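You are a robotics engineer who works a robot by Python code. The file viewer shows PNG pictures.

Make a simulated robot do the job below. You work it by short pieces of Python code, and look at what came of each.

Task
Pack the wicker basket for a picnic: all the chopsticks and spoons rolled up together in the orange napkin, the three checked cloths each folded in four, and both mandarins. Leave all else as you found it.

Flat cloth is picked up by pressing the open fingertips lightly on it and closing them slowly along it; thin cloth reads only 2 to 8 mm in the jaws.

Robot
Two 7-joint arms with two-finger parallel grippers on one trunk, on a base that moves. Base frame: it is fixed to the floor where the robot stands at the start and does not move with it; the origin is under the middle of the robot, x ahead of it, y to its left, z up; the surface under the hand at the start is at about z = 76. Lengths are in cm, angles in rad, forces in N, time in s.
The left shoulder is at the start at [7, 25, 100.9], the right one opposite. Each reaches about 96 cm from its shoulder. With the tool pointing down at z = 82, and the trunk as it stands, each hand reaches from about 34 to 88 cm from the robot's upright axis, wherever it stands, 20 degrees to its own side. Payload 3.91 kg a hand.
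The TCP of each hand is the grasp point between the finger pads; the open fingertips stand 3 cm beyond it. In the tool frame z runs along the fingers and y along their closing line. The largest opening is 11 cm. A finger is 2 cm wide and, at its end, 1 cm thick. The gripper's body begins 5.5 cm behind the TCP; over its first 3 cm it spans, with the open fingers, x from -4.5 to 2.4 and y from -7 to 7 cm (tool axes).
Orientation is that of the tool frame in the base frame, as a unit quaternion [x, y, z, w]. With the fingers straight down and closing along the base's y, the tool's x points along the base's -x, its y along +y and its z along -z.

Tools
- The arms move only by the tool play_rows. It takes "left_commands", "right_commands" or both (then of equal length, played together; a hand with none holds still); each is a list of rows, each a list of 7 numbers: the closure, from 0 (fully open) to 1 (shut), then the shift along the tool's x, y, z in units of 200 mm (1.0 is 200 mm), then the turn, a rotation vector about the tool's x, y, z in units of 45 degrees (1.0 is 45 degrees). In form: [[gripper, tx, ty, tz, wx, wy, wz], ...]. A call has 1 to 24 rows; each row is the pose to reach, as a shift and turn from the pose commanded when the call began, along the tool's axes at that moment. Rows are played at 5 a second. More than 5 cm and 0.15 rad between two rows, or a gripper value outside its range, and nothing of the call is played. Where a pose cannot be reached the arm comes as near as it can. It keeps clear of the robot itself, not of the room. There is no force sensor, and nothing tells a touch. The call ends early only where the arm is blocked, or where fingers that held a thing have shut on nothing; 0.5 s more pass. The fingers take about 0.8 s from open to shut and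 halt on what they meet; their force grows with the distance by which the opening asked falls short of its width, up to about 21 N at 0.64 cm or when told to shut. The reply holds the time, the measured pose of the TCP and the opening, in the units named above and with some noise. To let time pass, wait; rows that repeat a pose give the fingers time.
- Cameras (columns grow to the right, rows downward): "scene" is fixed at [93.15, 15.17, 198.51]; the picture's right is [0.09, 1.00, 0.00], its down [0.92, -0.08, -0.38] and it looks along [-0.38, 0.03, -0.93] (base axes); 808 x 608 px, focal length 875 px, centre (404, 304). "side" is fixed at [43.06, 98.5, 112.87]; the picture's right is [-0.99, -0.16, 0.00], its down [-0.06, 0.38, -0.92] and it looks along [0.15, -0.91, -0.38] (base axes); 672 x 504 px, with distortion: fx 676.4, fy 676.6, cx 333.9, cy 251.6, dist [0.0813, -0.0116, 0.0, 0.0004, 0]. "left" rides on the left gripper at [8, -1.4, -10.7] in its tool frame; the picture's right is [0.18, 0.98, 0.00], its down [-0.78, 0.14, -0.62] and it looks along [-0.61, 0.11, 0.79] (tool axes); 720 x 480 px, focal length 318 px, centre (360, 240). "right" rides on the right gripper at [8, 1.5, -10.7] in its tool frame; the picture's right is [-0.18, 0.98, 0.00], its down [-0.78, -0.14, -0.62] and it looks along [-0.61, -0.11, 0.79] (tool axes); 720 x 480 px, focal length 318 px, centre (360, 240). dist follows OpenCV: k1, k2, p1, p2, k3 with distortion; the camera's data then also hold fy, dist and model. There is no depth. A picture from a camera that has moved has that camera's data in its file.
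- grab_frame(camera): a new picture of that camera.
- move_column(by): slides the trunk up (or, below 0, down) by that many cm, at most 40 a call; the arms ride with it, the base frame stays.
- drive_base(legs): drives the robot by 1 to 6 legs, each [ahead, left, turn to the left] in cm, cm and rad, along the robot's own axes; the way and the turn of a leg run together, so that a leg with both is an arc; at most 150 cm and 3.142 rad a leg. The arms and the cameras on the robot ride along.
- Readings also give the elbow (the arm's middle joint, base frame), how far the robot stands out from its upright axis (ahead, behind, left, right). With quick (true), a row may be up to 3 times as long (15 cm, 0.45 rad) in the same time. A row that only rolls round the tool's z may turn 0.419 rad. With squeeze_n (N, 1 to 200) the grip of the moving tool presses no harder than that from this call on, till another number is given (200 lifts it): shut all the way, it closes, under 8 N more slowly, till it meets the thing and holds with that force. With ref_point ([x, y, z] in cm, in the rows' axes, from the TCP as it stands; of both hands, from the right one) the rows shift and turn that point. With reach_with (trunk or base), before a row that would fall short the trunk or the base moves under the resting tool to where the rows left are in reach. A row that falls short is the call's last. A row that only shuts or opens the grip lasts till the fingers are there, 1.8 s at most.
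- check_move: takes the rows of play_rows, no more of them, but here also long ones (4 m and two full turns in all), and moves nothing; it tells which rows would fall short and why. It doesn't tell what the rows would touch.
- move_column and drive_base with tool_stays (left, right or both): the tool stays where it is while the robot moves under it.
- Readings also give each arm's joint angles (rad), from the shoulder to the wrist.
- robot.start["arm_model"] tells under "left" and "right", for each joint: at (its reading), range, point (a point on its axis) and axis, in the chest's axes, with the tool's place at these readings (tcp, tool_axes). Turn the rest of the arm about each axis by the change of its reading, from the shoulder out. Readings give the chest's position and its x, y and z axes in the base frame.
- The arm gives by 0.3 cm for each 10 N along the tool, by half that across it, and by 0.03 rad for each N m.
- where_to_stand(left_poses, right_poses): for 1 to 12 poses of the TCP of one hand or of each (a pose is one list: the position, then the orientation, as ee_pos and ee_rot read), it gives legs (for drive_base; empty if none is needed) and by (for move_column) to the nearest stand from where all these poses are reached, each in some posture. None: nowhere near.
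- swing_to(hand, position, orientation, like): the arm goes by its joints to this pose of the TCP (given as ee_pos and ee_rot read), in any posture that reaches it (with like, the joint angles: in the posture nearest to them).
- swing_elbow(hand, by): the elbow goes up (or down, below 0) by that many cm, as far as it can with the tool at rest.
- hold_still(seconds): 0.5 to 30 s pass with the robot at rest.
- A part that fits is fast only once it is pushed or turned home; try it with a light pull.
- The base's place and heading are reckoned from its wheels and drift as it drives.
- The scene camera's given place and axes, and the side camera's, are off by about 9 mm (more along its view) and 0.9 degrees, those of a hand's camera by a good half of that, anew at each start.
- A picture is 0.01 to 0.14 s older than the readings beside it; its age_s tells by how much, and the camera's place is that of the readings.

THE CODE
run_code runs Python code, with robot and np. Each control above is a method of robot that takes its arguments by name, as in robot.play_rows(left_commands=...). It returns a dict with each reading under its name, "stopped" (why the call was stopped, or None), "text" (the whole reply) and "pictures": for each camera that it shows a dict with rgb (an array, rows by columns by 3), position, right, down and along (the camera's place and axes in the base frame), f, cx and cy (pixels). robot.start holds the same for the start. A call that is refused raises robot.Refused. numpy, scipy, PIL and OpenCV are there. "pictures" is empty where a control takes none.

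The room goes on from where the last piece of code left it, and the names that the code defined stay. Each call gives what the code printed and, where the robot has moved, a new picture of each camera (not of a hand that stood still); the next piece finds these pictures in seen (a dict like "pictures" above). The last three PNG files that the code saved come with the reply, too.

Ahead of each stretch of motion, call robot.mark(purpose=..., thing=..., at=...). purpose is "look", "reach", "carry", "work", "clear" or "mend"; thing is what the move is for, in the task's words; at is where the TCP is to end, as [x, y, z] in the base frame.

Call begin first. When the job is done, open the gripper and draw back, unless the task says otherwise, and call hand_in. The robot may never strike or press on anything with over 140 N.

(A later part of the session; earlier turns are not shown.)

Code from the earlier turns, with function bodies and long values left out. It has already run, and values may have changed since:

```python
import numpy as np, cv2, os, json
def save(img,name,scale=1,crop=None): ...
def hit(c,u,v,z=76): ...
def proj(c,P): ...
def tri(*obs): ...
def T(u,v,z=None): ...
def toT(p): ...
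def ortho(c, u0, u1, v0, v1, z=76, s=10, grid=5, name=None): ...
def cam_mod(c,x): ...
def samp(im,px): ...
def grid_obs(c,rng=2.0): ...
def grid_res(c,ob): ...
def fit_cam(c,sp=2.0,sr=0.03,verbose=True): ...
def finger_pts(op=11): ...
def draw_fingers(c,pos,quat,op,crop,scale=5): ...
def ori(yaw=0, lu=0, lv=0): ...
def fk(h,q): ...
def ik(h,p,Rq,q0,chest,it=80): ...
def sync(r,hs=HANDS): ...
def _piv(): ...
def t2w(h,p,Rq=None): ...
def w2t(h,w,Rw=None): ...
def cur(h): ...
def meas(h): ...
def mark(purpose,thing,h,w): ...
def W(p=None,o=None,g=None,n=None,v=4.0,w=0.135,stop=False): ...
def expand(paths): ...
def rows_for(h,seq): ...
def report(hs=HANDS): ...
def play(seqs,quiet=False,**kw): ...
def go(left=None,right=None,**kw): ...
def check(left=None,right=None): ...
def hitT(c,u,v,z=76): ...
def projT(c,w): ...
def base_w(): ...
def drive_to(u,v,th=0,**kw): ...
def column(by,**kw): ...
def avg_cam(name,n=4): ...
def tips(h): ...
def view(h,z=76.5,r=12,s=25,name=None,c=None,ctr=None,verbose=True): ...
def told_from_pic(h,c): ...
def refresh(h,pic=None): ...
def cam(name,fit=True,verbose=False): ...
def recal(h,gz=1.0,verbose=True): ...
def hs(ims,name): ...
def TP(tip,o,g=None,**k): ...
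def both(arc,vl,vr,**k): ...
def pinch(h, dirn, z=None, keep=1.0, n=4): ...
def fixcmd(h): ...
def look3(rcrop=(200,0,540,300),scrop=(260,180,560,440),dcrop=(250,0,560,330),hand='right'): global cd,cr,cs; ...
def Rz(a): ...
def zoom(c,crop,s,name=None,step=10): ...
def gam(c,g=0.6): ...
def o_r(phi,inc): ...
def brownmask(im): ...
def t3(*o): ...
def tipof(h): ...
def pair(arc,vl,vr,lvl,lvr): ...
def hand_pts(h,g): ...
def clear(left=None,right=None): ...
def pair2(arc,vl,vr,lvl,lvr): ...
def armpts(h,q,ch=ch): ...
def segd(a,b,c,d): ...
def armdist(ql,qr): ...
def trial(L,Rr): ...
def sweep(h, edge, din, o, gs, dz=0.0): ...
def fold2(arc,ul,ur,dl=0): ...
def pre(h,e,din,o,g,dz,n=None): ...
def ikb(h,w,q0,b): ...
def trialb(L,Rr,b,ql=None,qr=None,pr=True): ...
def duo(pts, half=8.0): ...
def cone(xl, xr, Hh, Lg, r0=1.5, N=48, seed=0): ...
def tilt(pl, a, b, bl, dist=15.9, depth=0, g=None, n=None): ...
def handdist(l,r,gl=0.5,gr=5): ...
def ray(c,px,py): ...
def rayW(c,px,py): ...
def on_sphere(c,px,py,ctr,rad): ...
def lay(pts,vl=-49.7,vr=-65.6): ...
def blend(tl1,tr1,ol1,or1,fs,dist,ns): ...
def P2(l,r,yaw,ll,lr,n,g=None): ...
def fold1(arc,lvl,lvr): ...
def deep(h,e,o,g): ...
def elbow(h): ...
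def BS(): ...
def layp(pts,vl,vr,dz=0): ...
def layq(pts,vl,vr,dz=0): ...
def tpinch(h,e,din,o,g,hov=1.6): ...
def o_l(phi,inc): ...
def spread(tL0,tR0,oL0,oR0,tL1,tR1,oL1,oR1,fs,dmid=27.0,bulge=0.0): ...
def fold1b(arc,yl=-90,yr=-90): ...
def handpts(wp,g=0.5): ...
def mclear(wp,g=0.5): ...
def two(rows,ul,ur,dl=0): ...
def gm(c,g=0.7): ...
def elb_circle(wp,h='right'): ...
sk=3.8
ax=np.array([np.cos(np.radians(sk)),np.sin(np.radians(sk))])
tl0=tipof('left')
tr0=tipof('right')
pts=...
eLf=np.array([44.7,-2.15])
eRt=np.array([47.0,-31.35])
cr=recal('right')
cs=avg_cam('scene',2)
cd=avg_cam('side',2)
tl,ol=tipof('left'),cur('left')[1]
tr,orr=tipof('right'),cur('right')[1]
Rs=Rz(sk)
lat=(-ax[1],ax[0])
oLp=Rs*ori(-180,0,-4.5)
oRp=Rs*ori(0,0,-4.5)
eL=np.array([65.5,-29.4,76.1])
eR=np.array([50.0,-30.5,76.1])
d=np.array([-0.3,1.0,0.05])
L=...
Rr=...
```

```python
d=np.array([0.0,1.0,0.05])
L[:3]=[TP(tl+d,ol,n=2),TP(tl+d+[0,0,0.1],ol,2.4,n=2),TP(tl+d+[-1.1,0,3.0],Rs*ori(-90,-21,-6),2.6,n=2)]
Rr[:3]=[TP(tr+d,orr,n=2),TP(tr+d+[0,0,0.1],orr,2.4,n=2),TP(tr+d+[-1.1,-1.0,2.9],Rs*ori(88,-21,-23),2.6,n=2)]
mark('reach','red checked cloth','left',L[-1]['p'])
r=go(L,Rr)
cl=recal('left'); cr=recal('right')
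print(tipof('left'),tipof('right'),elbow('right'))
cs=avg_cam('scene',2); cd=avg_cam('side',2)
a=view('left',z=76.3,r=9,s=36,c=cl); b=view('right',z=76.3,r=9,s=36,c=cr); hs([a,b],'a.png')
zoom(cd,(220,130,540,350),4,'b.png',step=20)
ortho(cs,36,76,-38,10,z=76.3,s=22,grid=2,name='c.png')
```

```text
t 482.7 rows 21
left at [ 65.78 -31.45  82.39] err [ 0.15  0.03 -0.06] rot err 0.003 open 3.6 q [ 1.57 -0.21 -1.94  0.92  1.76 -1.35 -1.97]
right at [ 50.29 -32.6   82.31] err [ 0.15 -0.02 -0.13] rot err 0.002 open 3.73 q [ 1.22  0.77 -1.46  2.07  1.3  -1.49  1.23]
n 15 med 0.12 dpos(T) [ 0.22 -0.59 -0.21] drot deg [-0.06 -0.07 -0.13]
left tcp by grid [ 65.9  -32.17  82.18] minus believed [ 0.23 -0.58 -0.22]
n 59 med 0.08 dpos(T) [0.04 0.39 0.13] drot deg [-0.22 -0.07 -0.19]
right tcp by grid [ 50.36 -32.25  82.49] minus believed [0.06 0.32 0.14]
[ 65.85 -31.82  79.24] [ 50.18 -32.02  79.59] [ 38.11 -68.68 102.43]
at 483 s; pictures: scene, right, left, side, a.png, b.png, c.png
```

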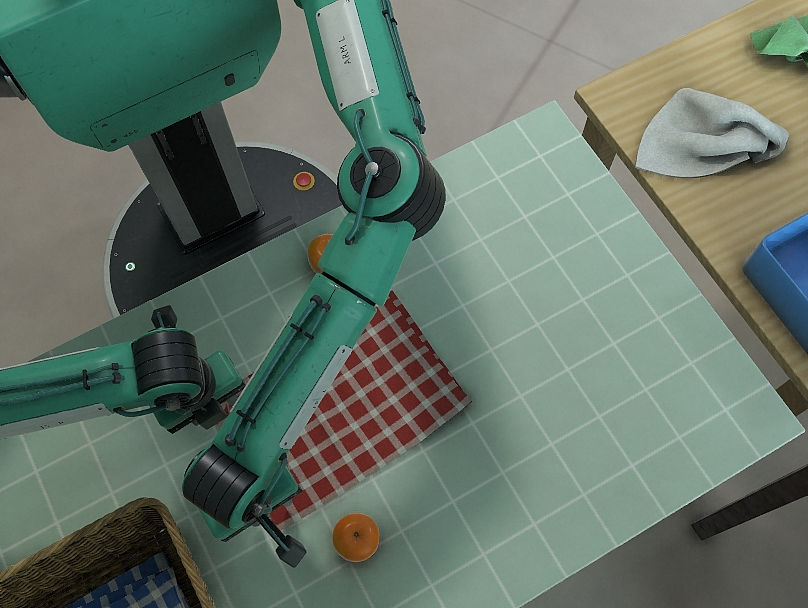

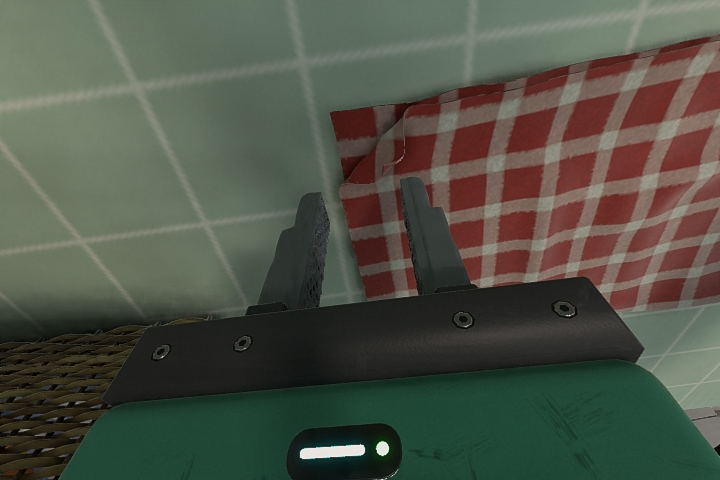

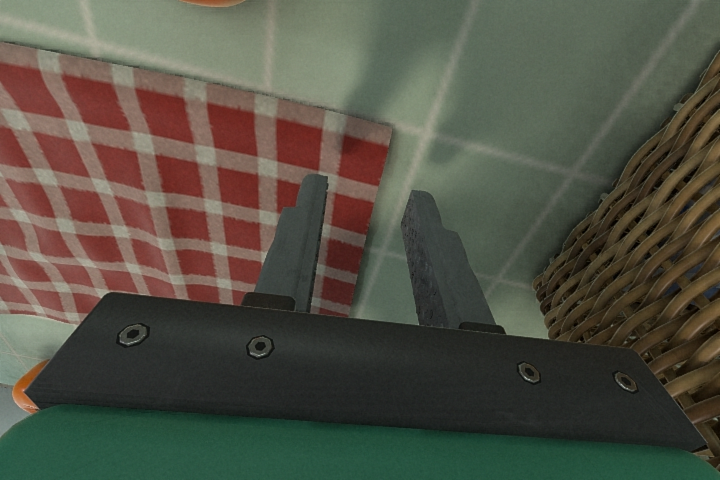

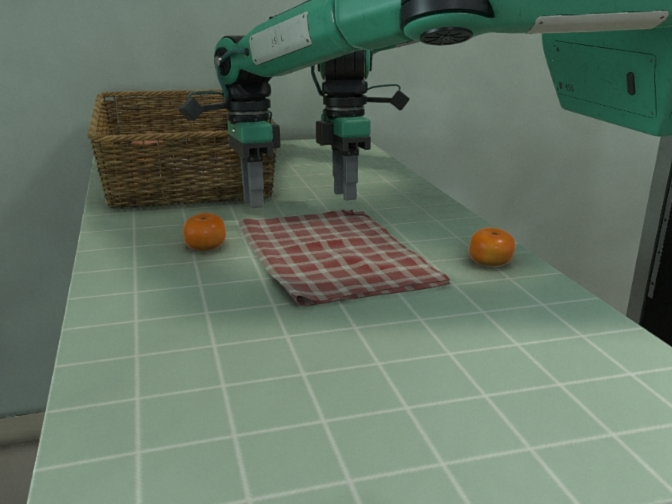

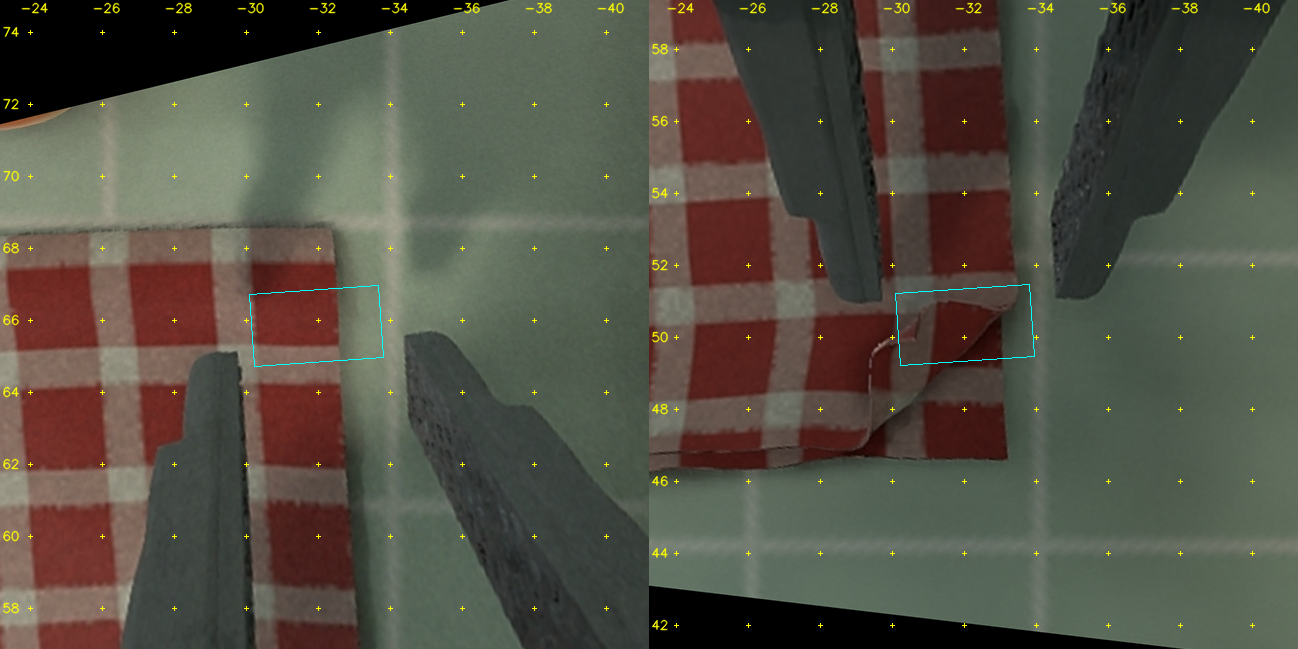

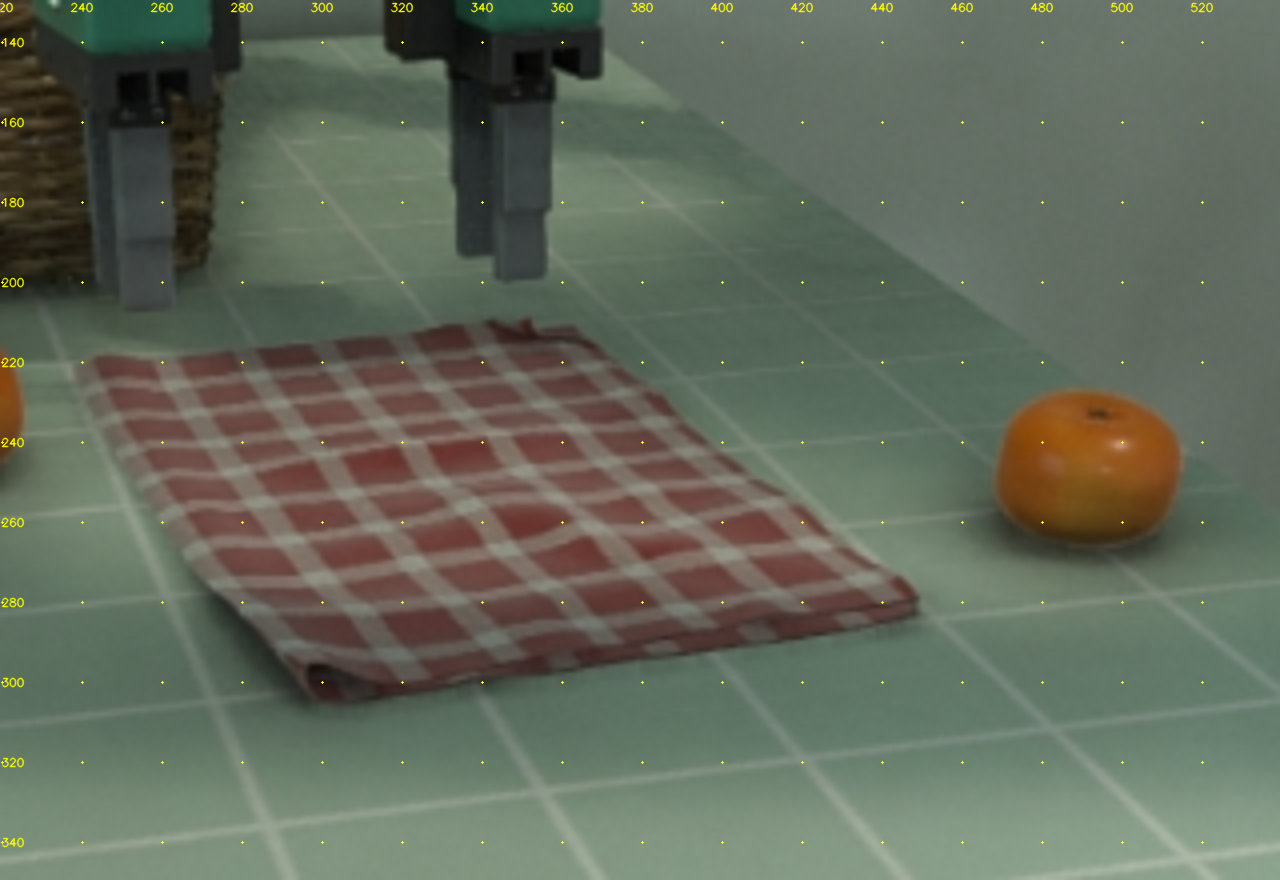

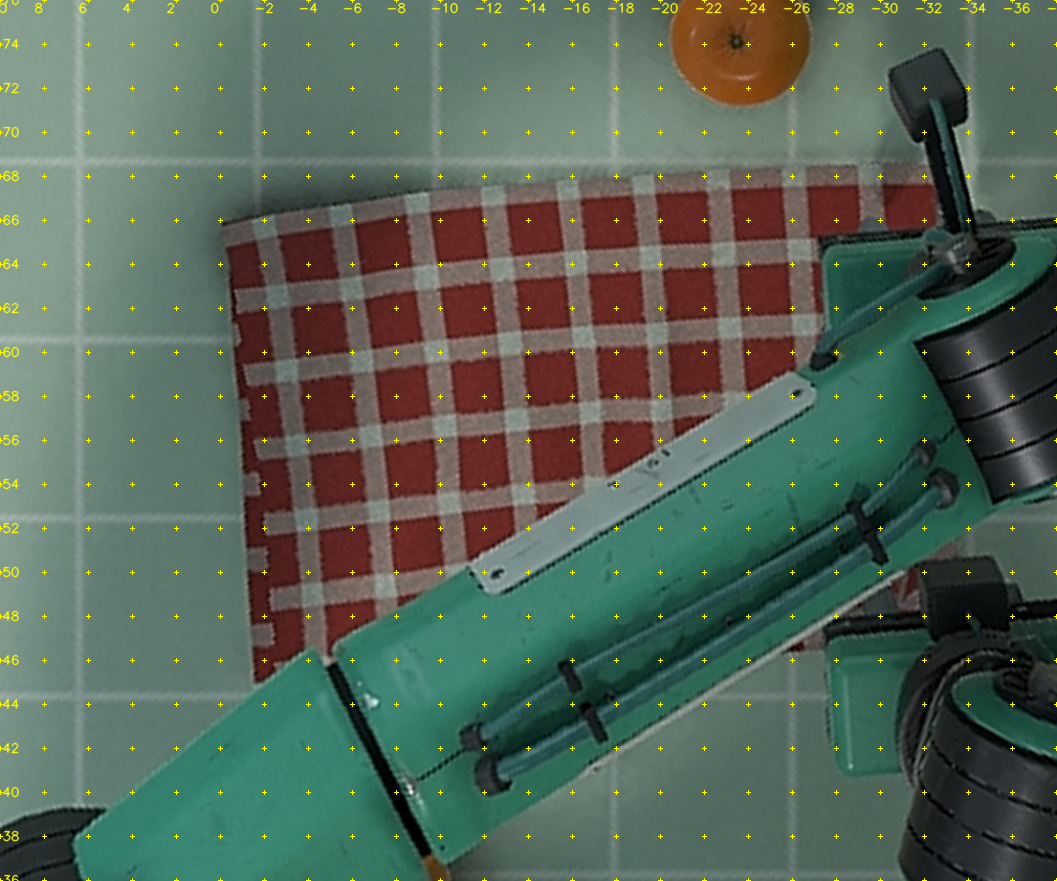

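```python
cr=avg_cam('right',4); cd=avg_cam('side',4); cs=avg_cam('scene',4); cl=avg_cam('left',3)
hs([zoom(gm(cr),(320,90,440,210),7),zoom(gm(cd),(325,190,385,250),14,step=5)],'a.png')
hs([zoom(gm(cs),(200,385,260,445),12,step=5)],'b.png')
```

```text
at 483 s; pictures: a.png, b.png
```

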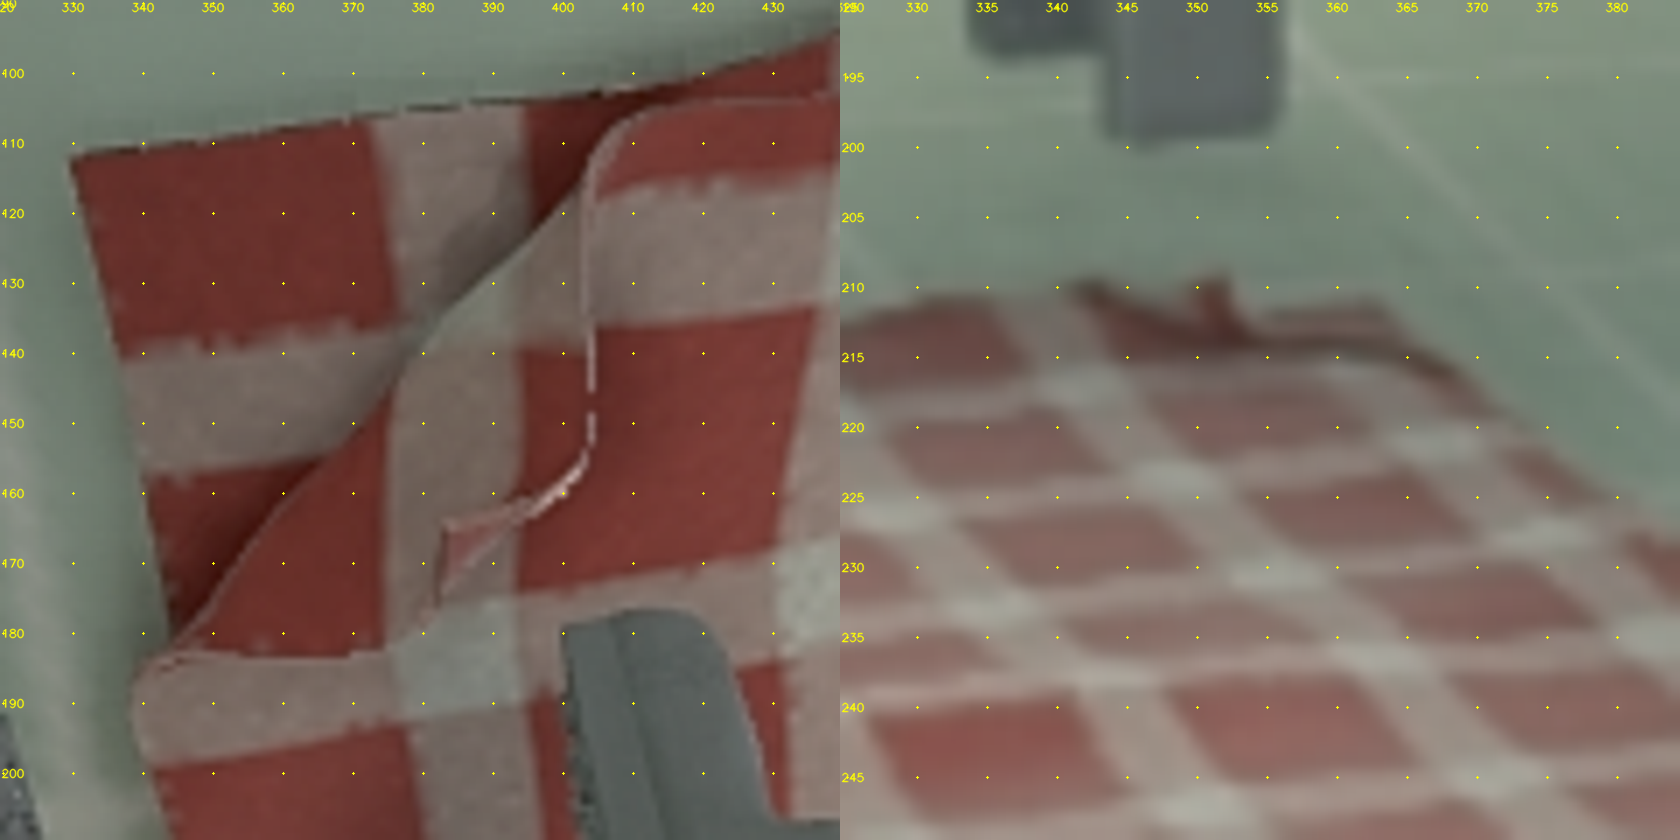

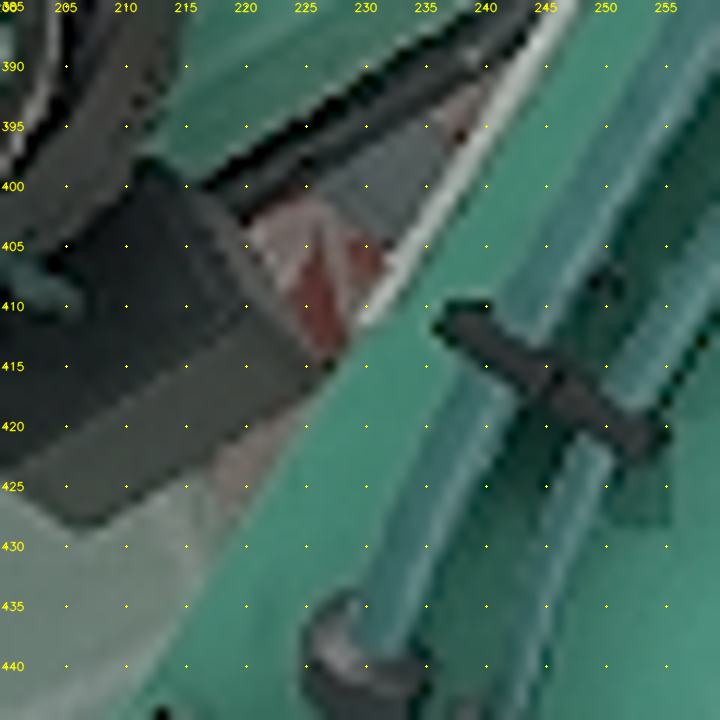

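```python
print(t3((cr,383,164),(cd,352,209)))
oB=Rs*ori(-10,0,2)
def ie(u,v,z,o,g,n): return sweep('right',np.array([u,v,z]),lat,o,[(g,n)])[0]
Rr=[ie(52.6,-28.6,78.0,oB,3.7,2),ie(52.4,-28.8,76.68,oB,3.7,2),ie(49.7,-31.3,76.66,oB,3.7,3),ie(47.0,-33.8,76.48,oB,3.7,3),ie(46.6,-34.1,78.2,oB,3.7,1),ie(50.2,-30.2,79.2,oRp,3.7,3)]
lw=cur('left'); print([round(float(handdist(W(lw[0],lw[1]),r_,3.7,3.7)),1) for r_ in Rr]); clear(None,Rr)
trialb([W(lw[0],lw[1])]*len(Rr),Rr,BS()); check(None,Rr)
```

```text
(array([ 49.4 , -30.76,  77.48]), [0.04, 0.04])
[3.9, 4.1, 5.5, 8.1, 8.5, 4.2]
right tips over table 0.4 body 8.8 mandarin 16.4 basket 7.0
   [ 66. -32.  82.] eL 0.0 eR 0.0 d 10.1 q2,q4 L [-0.19  0.91] R [0.64 1.95] elb [ 47.  -2. 106.] [ 42. -65. 106.]
   [ 66. -32.  82.] eL 0.0 eR 0.0 d 10.7 q2,q4 L [-0.19  0.91] R [0.64 1.94] elb [ 47.  -2. 106.] [ 42. -65. 105.]
   [ 66. -32.  82.] eL 0.0 eR 0.0 d 14.1 q2,q4 L [-0.19  0.91] R [0.73 2.04] elb [ 47.  -2. 106.] [ 40. -68. 105.]
   [ 66. -32.  82.] eL 0.0 eR 0.0 d 17.6 q2,q4 L [-0.19  0.91] R [0.81 2.14] elb [ 47.  -2. 106.] [ 38. -70. 104.]
   [ 66. -32.  82.] eL 0.0 eR 0.0 d 17.9 q2,q4 L [-0.19  0.91] R [0.83 2.17] elb [ 47.  -2. 106.] [ 38. -71. 106.]
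   [ 66. -32.  82.] eL 0.0 eR 0.0 d 13.5 q2,q4 L [-0.19  0.91] R [0.76 2.05] elb [ 47.  -2. 106.] [ 39. -69. 105.]
14 rows: every row is in reach
at 483 s; pictures: scene, side
```

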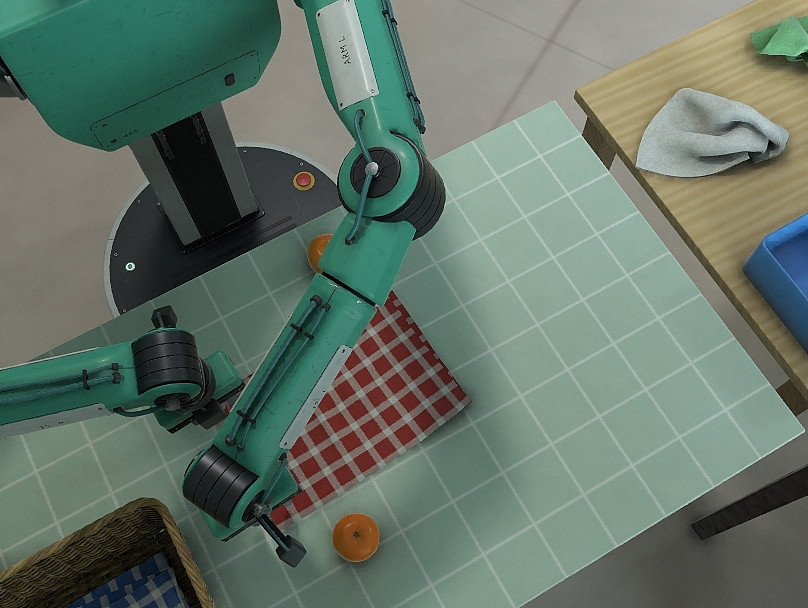

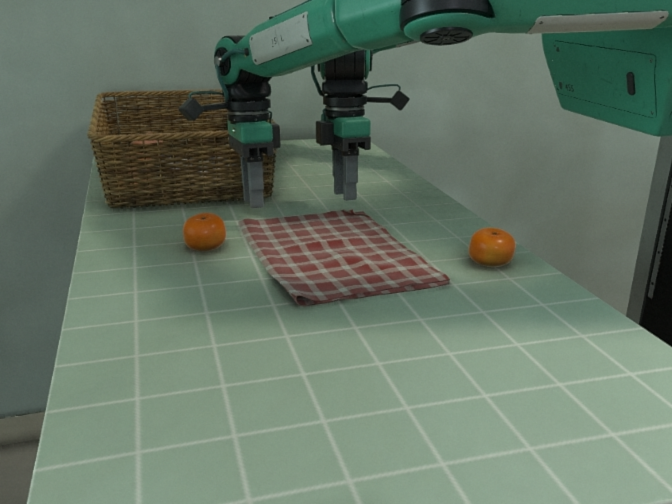

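```python
oB=Rs*ori(-10,-9,2)
Rr=[ie(52.4,-28.6,78.1,oB,3.7,2),ie(52.3,-28.8,76.8,oB,3.7,2),ie(49.7,-31.3,76.78,oB,3.7,3),ie(47.0,-33.8,76.6,oB,3.7,3),ie(46.6,-34.1,78.3,oB,3.7,1),ie(50.2,-30.2,79.2,oRp,3.7,3)]
trialb([W(lw[0],lw[1])]*2,Rr[:2],BS())
mark('mend','red checked cloth','right',Rr[3]['p'])
r=go(None,Rr)
cr=recal('right'); cd=avg_cam('side',3)
view('right',z=76.3,r=9,s=40,c=gm(cr),name='a.png')
zoom(gm(cd),(320,180,400,250),12,'b.png',step=5)
```

```text
[ 66. -32.  82.] eL 0.0 eR 0.0 d 13.4 q2,q4 L [-0.19  0.91] R [0.67 2.06] elb [ 47.  -2. 106.] [ 41. -66. 105.]
   [ 66. -32.  82.] eL 0.0 eR 0.0 d 13.9 q2,q4 L [-0.19  0.91] R [0.67 2.05] elb [ 47.  -2. 106.] [ 41. -66. 104.]
t 486.0 rows 14
right at [ 50.51 -32.33  81.92] err [ 0.17 -0.06 -0.12] rot err 0.002 open 3.73 q [ 1.21  0.77 -1.48  2.06  1.29 -1.48  1.22]
n 52 med 0.07 dpos(T) [ 0.    0.05 -0.03] drot deg [-0.23 -0.07 -0.18]
right tcp by grid [ 50.55 -32.31  81.94] minus believed [ 0.01 -0.02 -0.02]
at 486 s; pictures: scene, right, side, a.png, b.png
```

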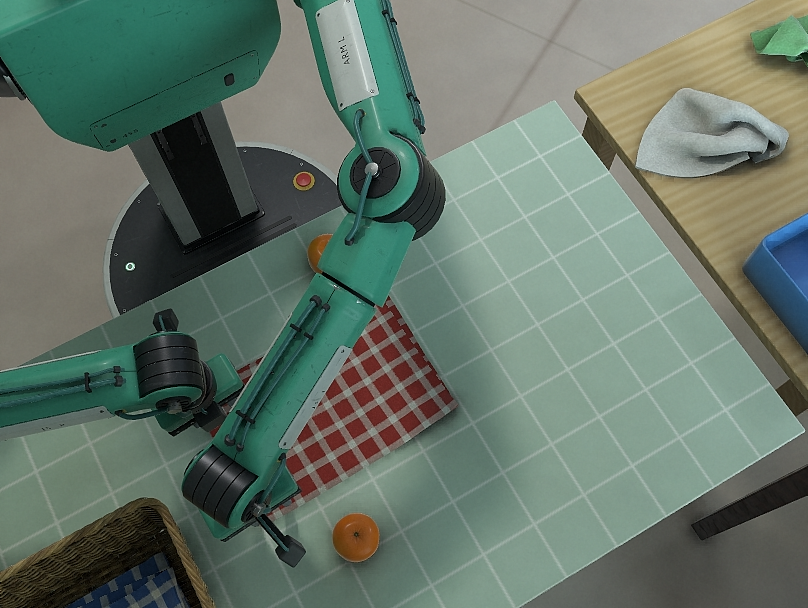

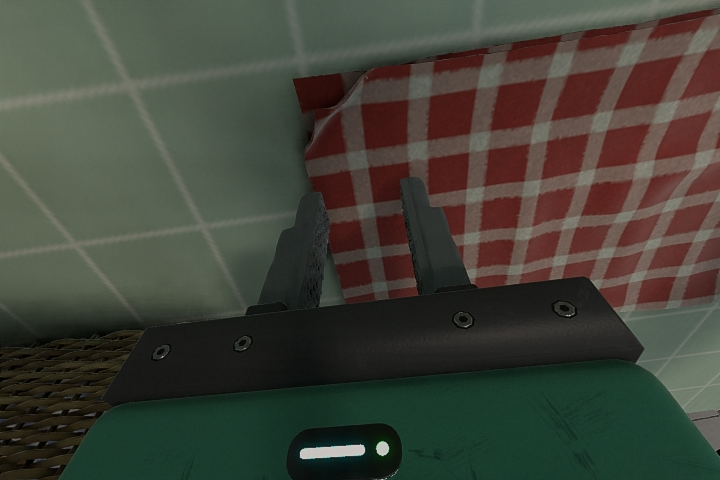

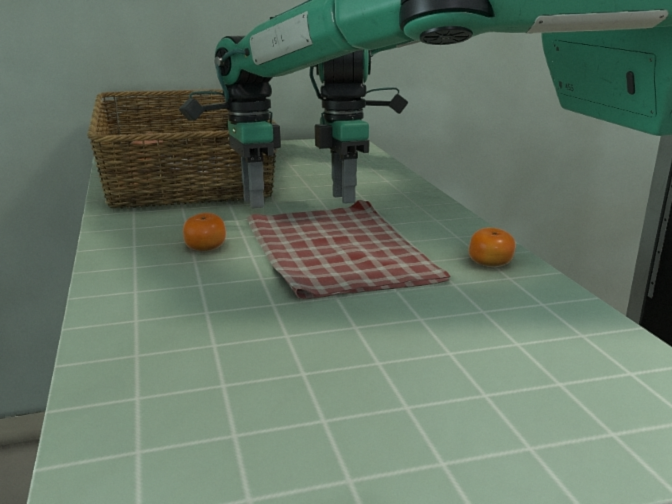

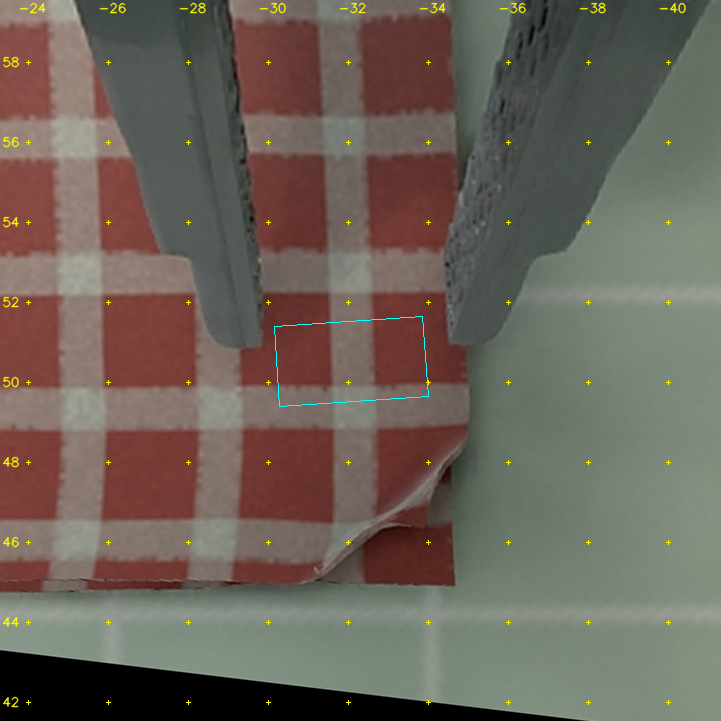

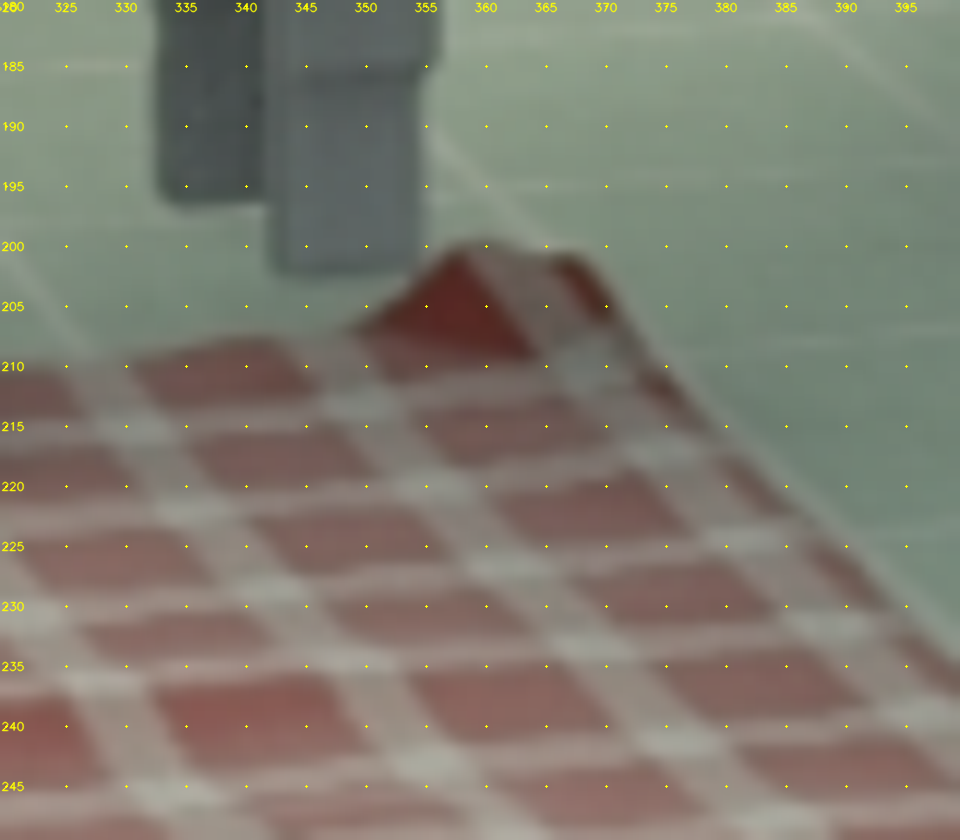

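```python
cl=avg_cam('left',3); cs=avg_cam('scene',3)
view('left',z=76.3,r=9,s=40,c=gm(cl),name='a.png')
ortho(cs,36,76,-38,10,z=76.3,s=22,grid=2,name='c.png')
print(hitT(cd,451,278,76.2),hitT(cd,299,298.5,76.1),hitT(cd,380,289,76.1))
zoom(cd,(220,170,480,330),5,'b.png',step=20)
```

```text
[43.93 -3.18 76.2 ] [65.14 -2.33 76.1 ] [54.3  -2.45 76.1 ]
at 486 s; pictures: a.png, c.png, b.png
```

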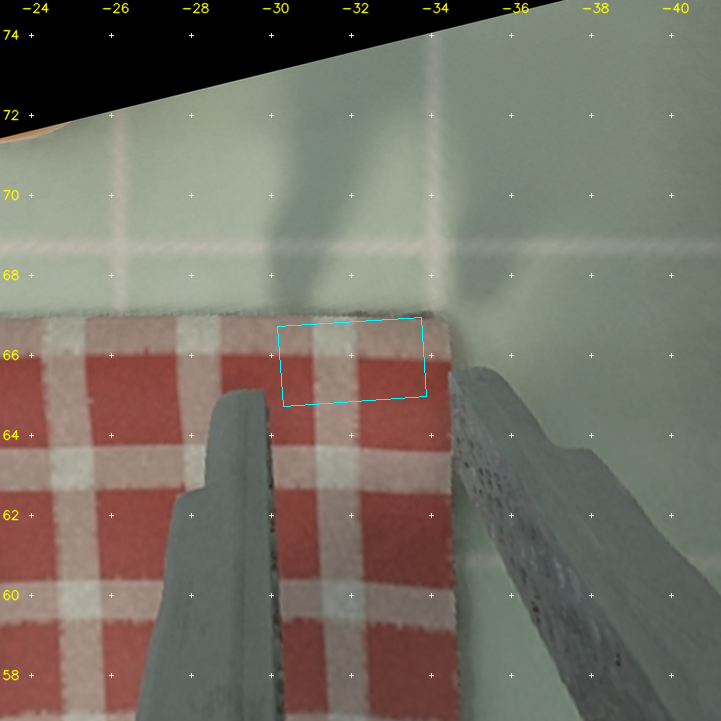

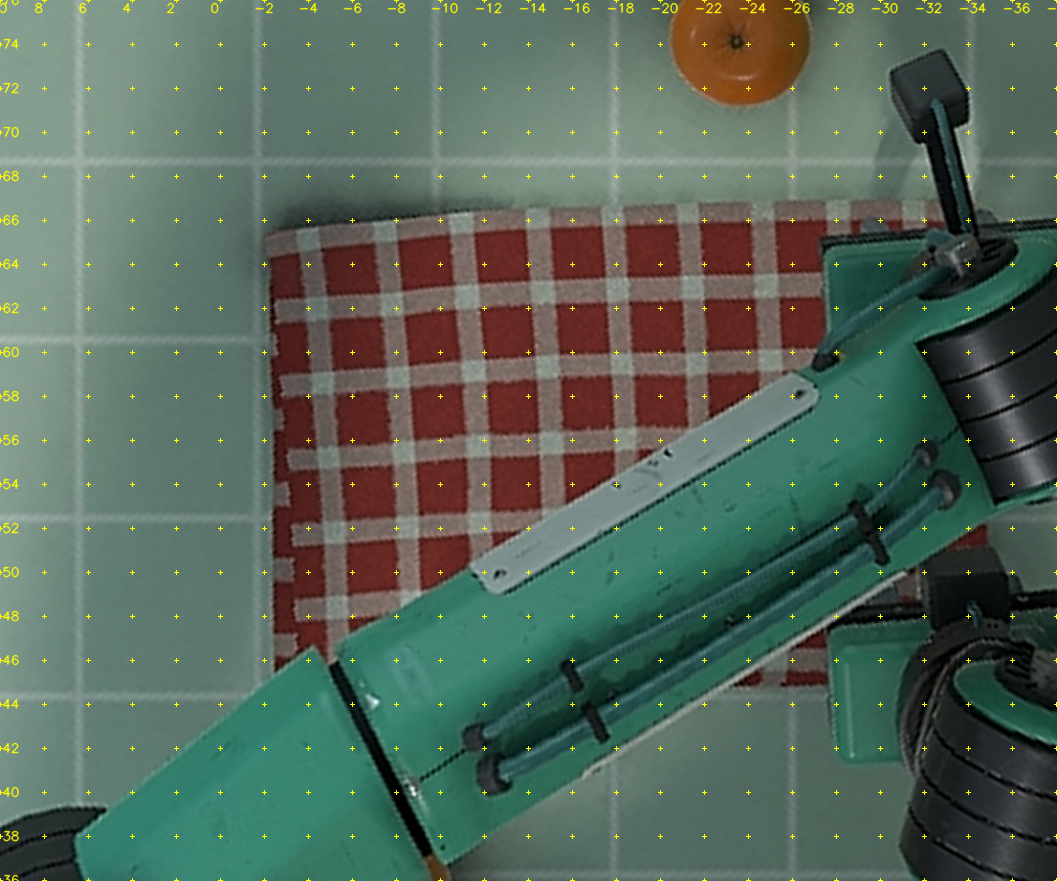

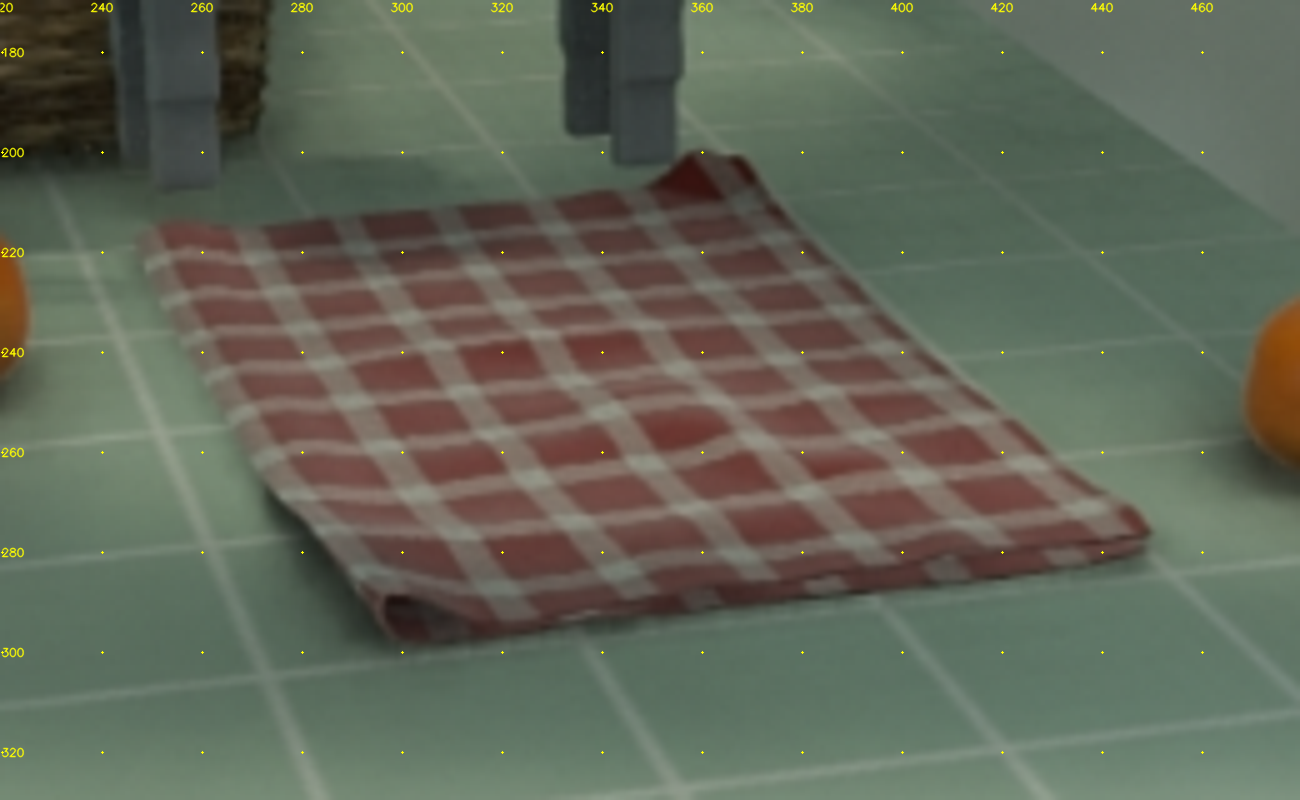

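```python
sk=1.0; Rs=Rz(sk); ax=np.array([np.cos(np.radians(sk)),np.sin(np.radians(sk))]); lat=(-ax[1],ax[0])
oLp=Rs*ori(-180,0,-4.5); oRp=Rs*ori(0,0,-4.5); oB=ori(-8,0,1)
eL=np.array([64.4,-31.4,76.1]); eR=np.array([49.2,-31.7,76.1])
Rr=[ie(48.2,-31.2,78.2,oB,3.75,2),ie(47.3,-32.5,77.3,oB,3.75,2),ie(46.2,-33.9,76.28,oB,3.75,3),ie(46.2,-33.9,76.28,oB,3.75,1),ie(46.5,-33.7,78.4,oB,3.75,1),ie(49.2,-31.7,78.4,oRp,3.75,2)]
L=sweep('left',eL,lat,oLp,[(3.6,2)],1.3)+sweep('left',eL,lat,oLp,[(3.6,2)],0.05)
L+= [W()]*4
trialb(L[:2]+[L[1]]*4,Rr,BS()); clear(L,Rr)
mark('mend','red checked cloth','right',Rr[2]['p'])
r=go(L,Rr)
cr=recal('right'); cd=avg_cam('side',3); cl=avg_cam('left',2)
hs([view('left',z=76.3,r=8,s=40,c=gm(cl)),view('right',z=76.3,r=8,s=40,c=gm(cr))],'a.png')
zoom(gm(cd),(320,180,400,250),12,'b.png',step=5)
```

```text
[ 64. -33.  80.] eL 0.0 eR 0.0 d 13.4 q2,q4 L [-0.21  0.91] R [0.75 2.1 ] elb [ 47.  -3. 105.] [ 40. -68. 106.]
   [ 64. -33.  79.] eL 0.0 eR 0.0 d 14.7 q2,q4 L [-0.22  0.89] R [0.79 2.13] elb [ 47.  -3. 104.] [ 38. -70. 105.]
   [ 64. -33.  79.] eL 0.0 eR 0.0 d 16.4 q2,q4 L [-0.22  0.89] R [0.83 2.16] elb [ 47.  -3. 104.] [ 37. -71. 104.]
   [ 64. -33.  79.] eL 0.0 eR 0.0 d 16.4 q2,q4 L [-0.22  0.89] R [0.83 2.16] elb [ 47.  -3. 104.] [ 37. -71. 104.]
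   [ 64. -33.  79.] eL 0.0 eR 0.0 d 16.0 q2,q4 L [-0.22  0.89] R [0.83 2.17] elb [ 47.  -3. 104.] [ 37. -71. 106.]
   [ 64. -33.  79.] eL 0.0 eR 0.0 d 13.4 q2,q4 L [-0.22  0.89] R [0.81 2.08] elb [ 47.  -3. 104.] [ 38. -70. 105.]
left tips over table -0.2 body 7.9 mandarin 7.2 basket 2.7
right tips over table 0.3 body 8.7 mandarin 20.2 basket 7.5
t 488.7 rows 11
left at [ 64.64 -33.46  79.06] err [ 0.21 -0.03  0.06] rot err 0.003 open 3.56 q [ 1.52 -0.24 -1.95  0.91  1.73 -1.32 -2.  ]
right at [ 49.51 -33.88  81.1 ] err [ 0.27 -0.07 -0.15] rot err 0.004 open 3.73 q [ 1.19  0.81 -1.48  2.09  1.28 -1.46  1.26]
n 49 med 0.09 dpos(T) [-0.05  0.02 -0.03] drot deg [-0.2  -0.08 -0.16]
right tcp by grid [ 49.5  -33.86  81.11] minus believed [-0.04 -0.04 -0.02]
at 489 s; pictures: scene, right, left, side, a.png, b.png
```

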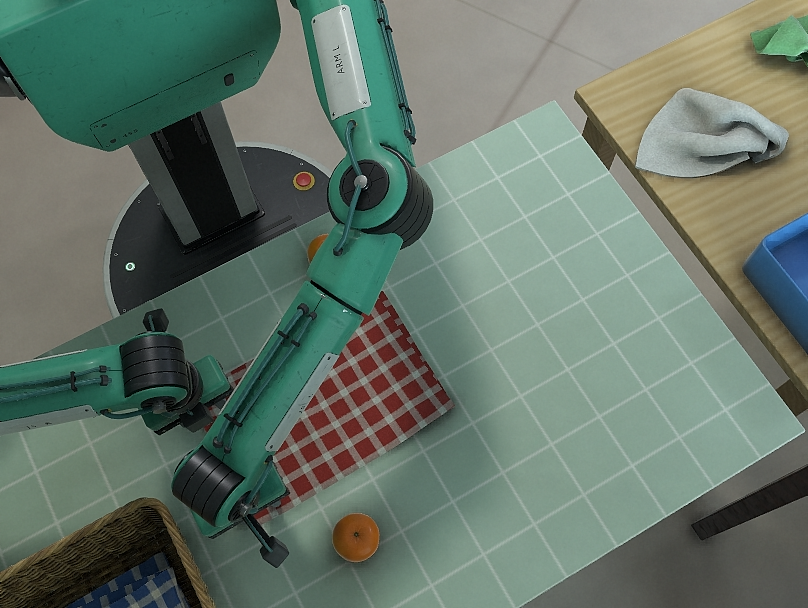

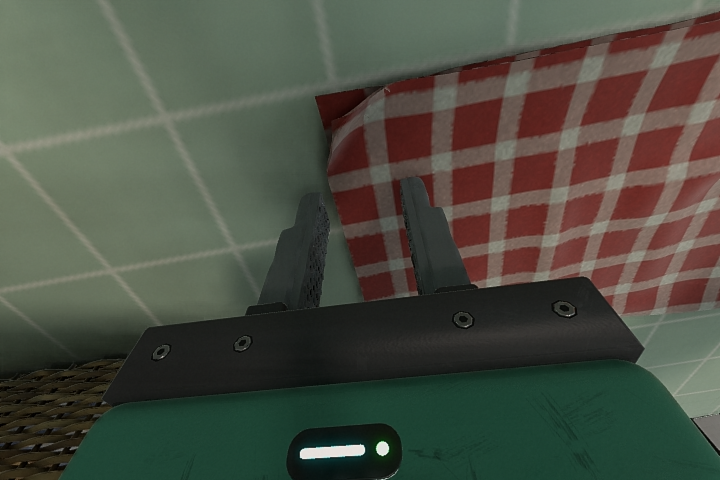

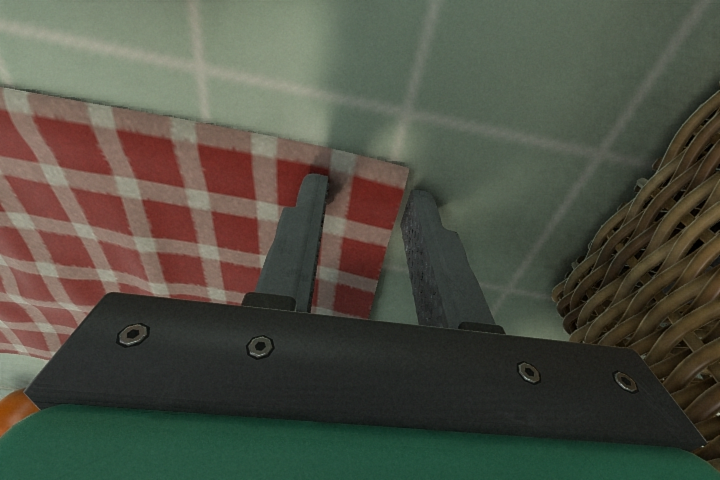

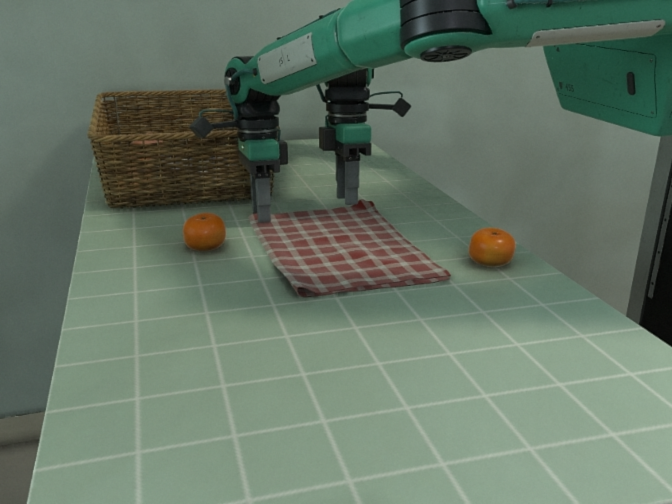

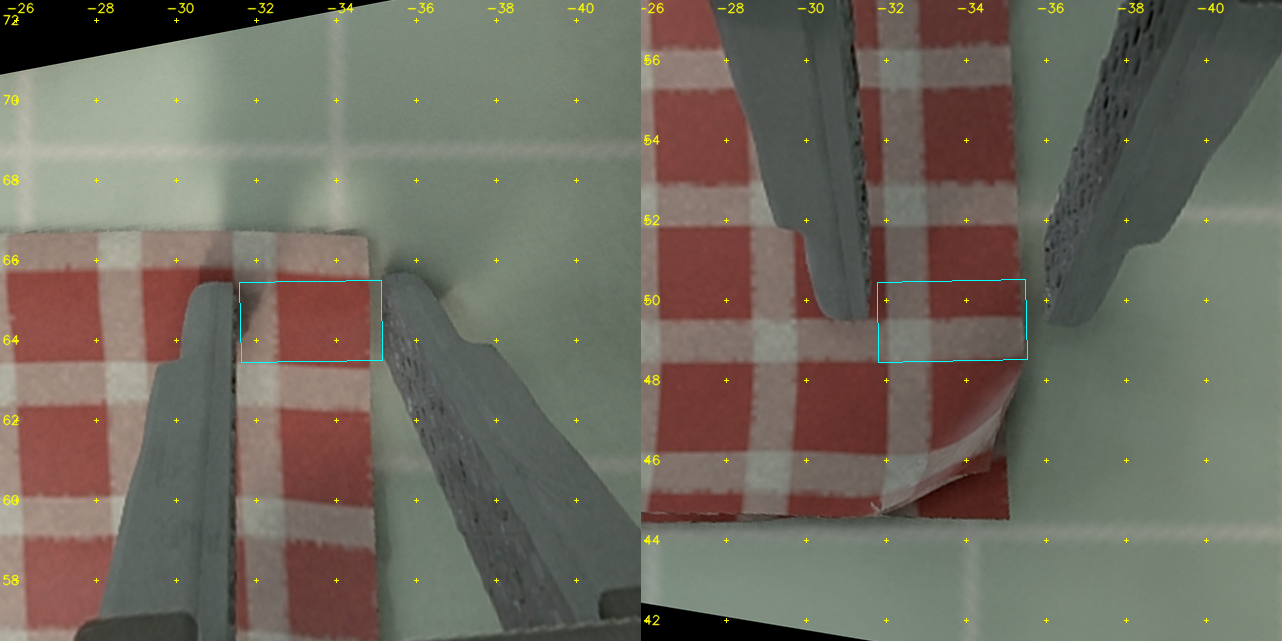

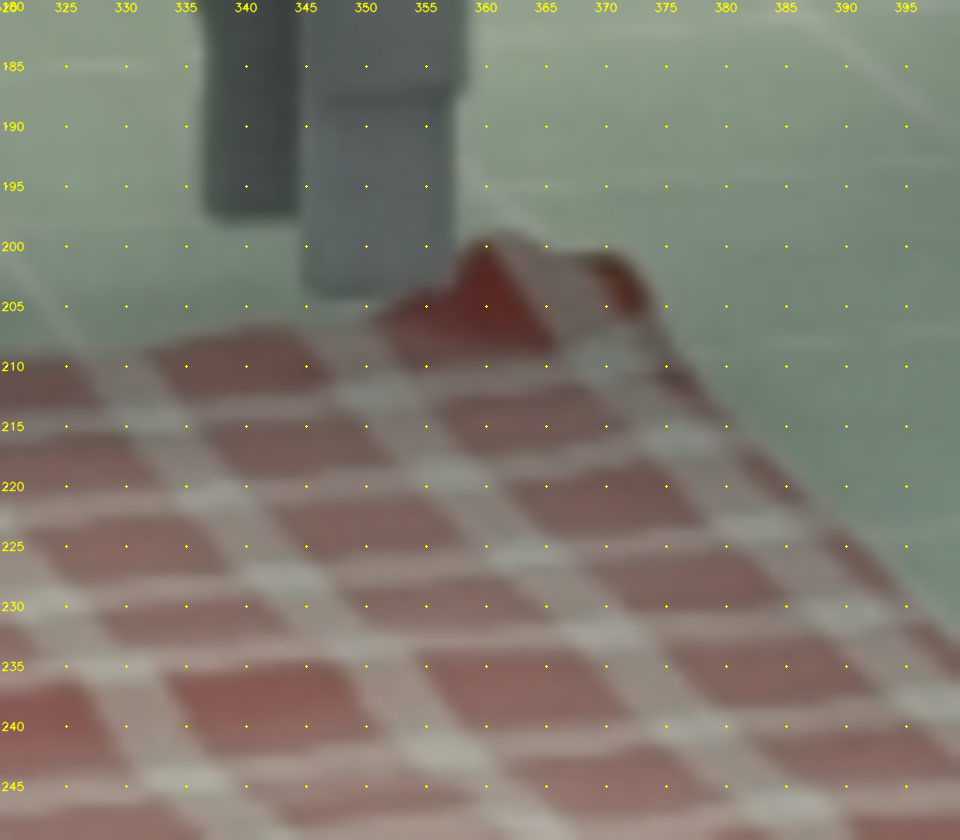

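```python
eR=np.array([49.0,-32.1,76.1])
L=sweep('left',eL,lat,oLp,[(3.6,3)],0.05)+sweep('left',eL,lat,oLp,[(0.7,5),(0,1)],0.05)+sweep('left',eL,lat,oLp,[(0,2)],0.35)
Rr=sweep('right',eR,lat,oRp,[(3.75,3),(0.7,5),(0,1)])+sweep('right',eR,lat,oRp,[(0,2)],0.3)
mark('reach','red checked cloth','right',Rr[-1]['p'])
r=go(L,Rr)
cl=avg_cam('left',2); cr=avg_cam('right',2); cd=avg_cam('side',2); cs=avg_cam('scene',2)
hs([zoom(gm(cl),(280,110,460,290),4),zoom(gm(cr),(270,110,450,290),4)],'a.png')
zoom(cd,(220,170,480,330),5,'b.png',step=20)
ortho(cs,36,76,-38,10,z=76.3,s=22,grid=2,name='c.png')
```

```text
t 491.2 rows 11
left at [ 64.61 -31.81  79.3 ] err [ 0.2   0.05 -0.12] rot err 0.006 open 0.36 q [ 1.53 -0.2  -1.94  0.97  1.72 -1.32 -1.98]
right at [ 49.28 -32.65  79.31] err [ 0.27 -0.09 -0.06] rot err 0.007 open 0.33 q [ 1.18  0.78 -1.51  2.07  1.24 -1.44  1.28]
at 491 s; pictures: scene, right, left, side, a.png, b.png, c.png
```

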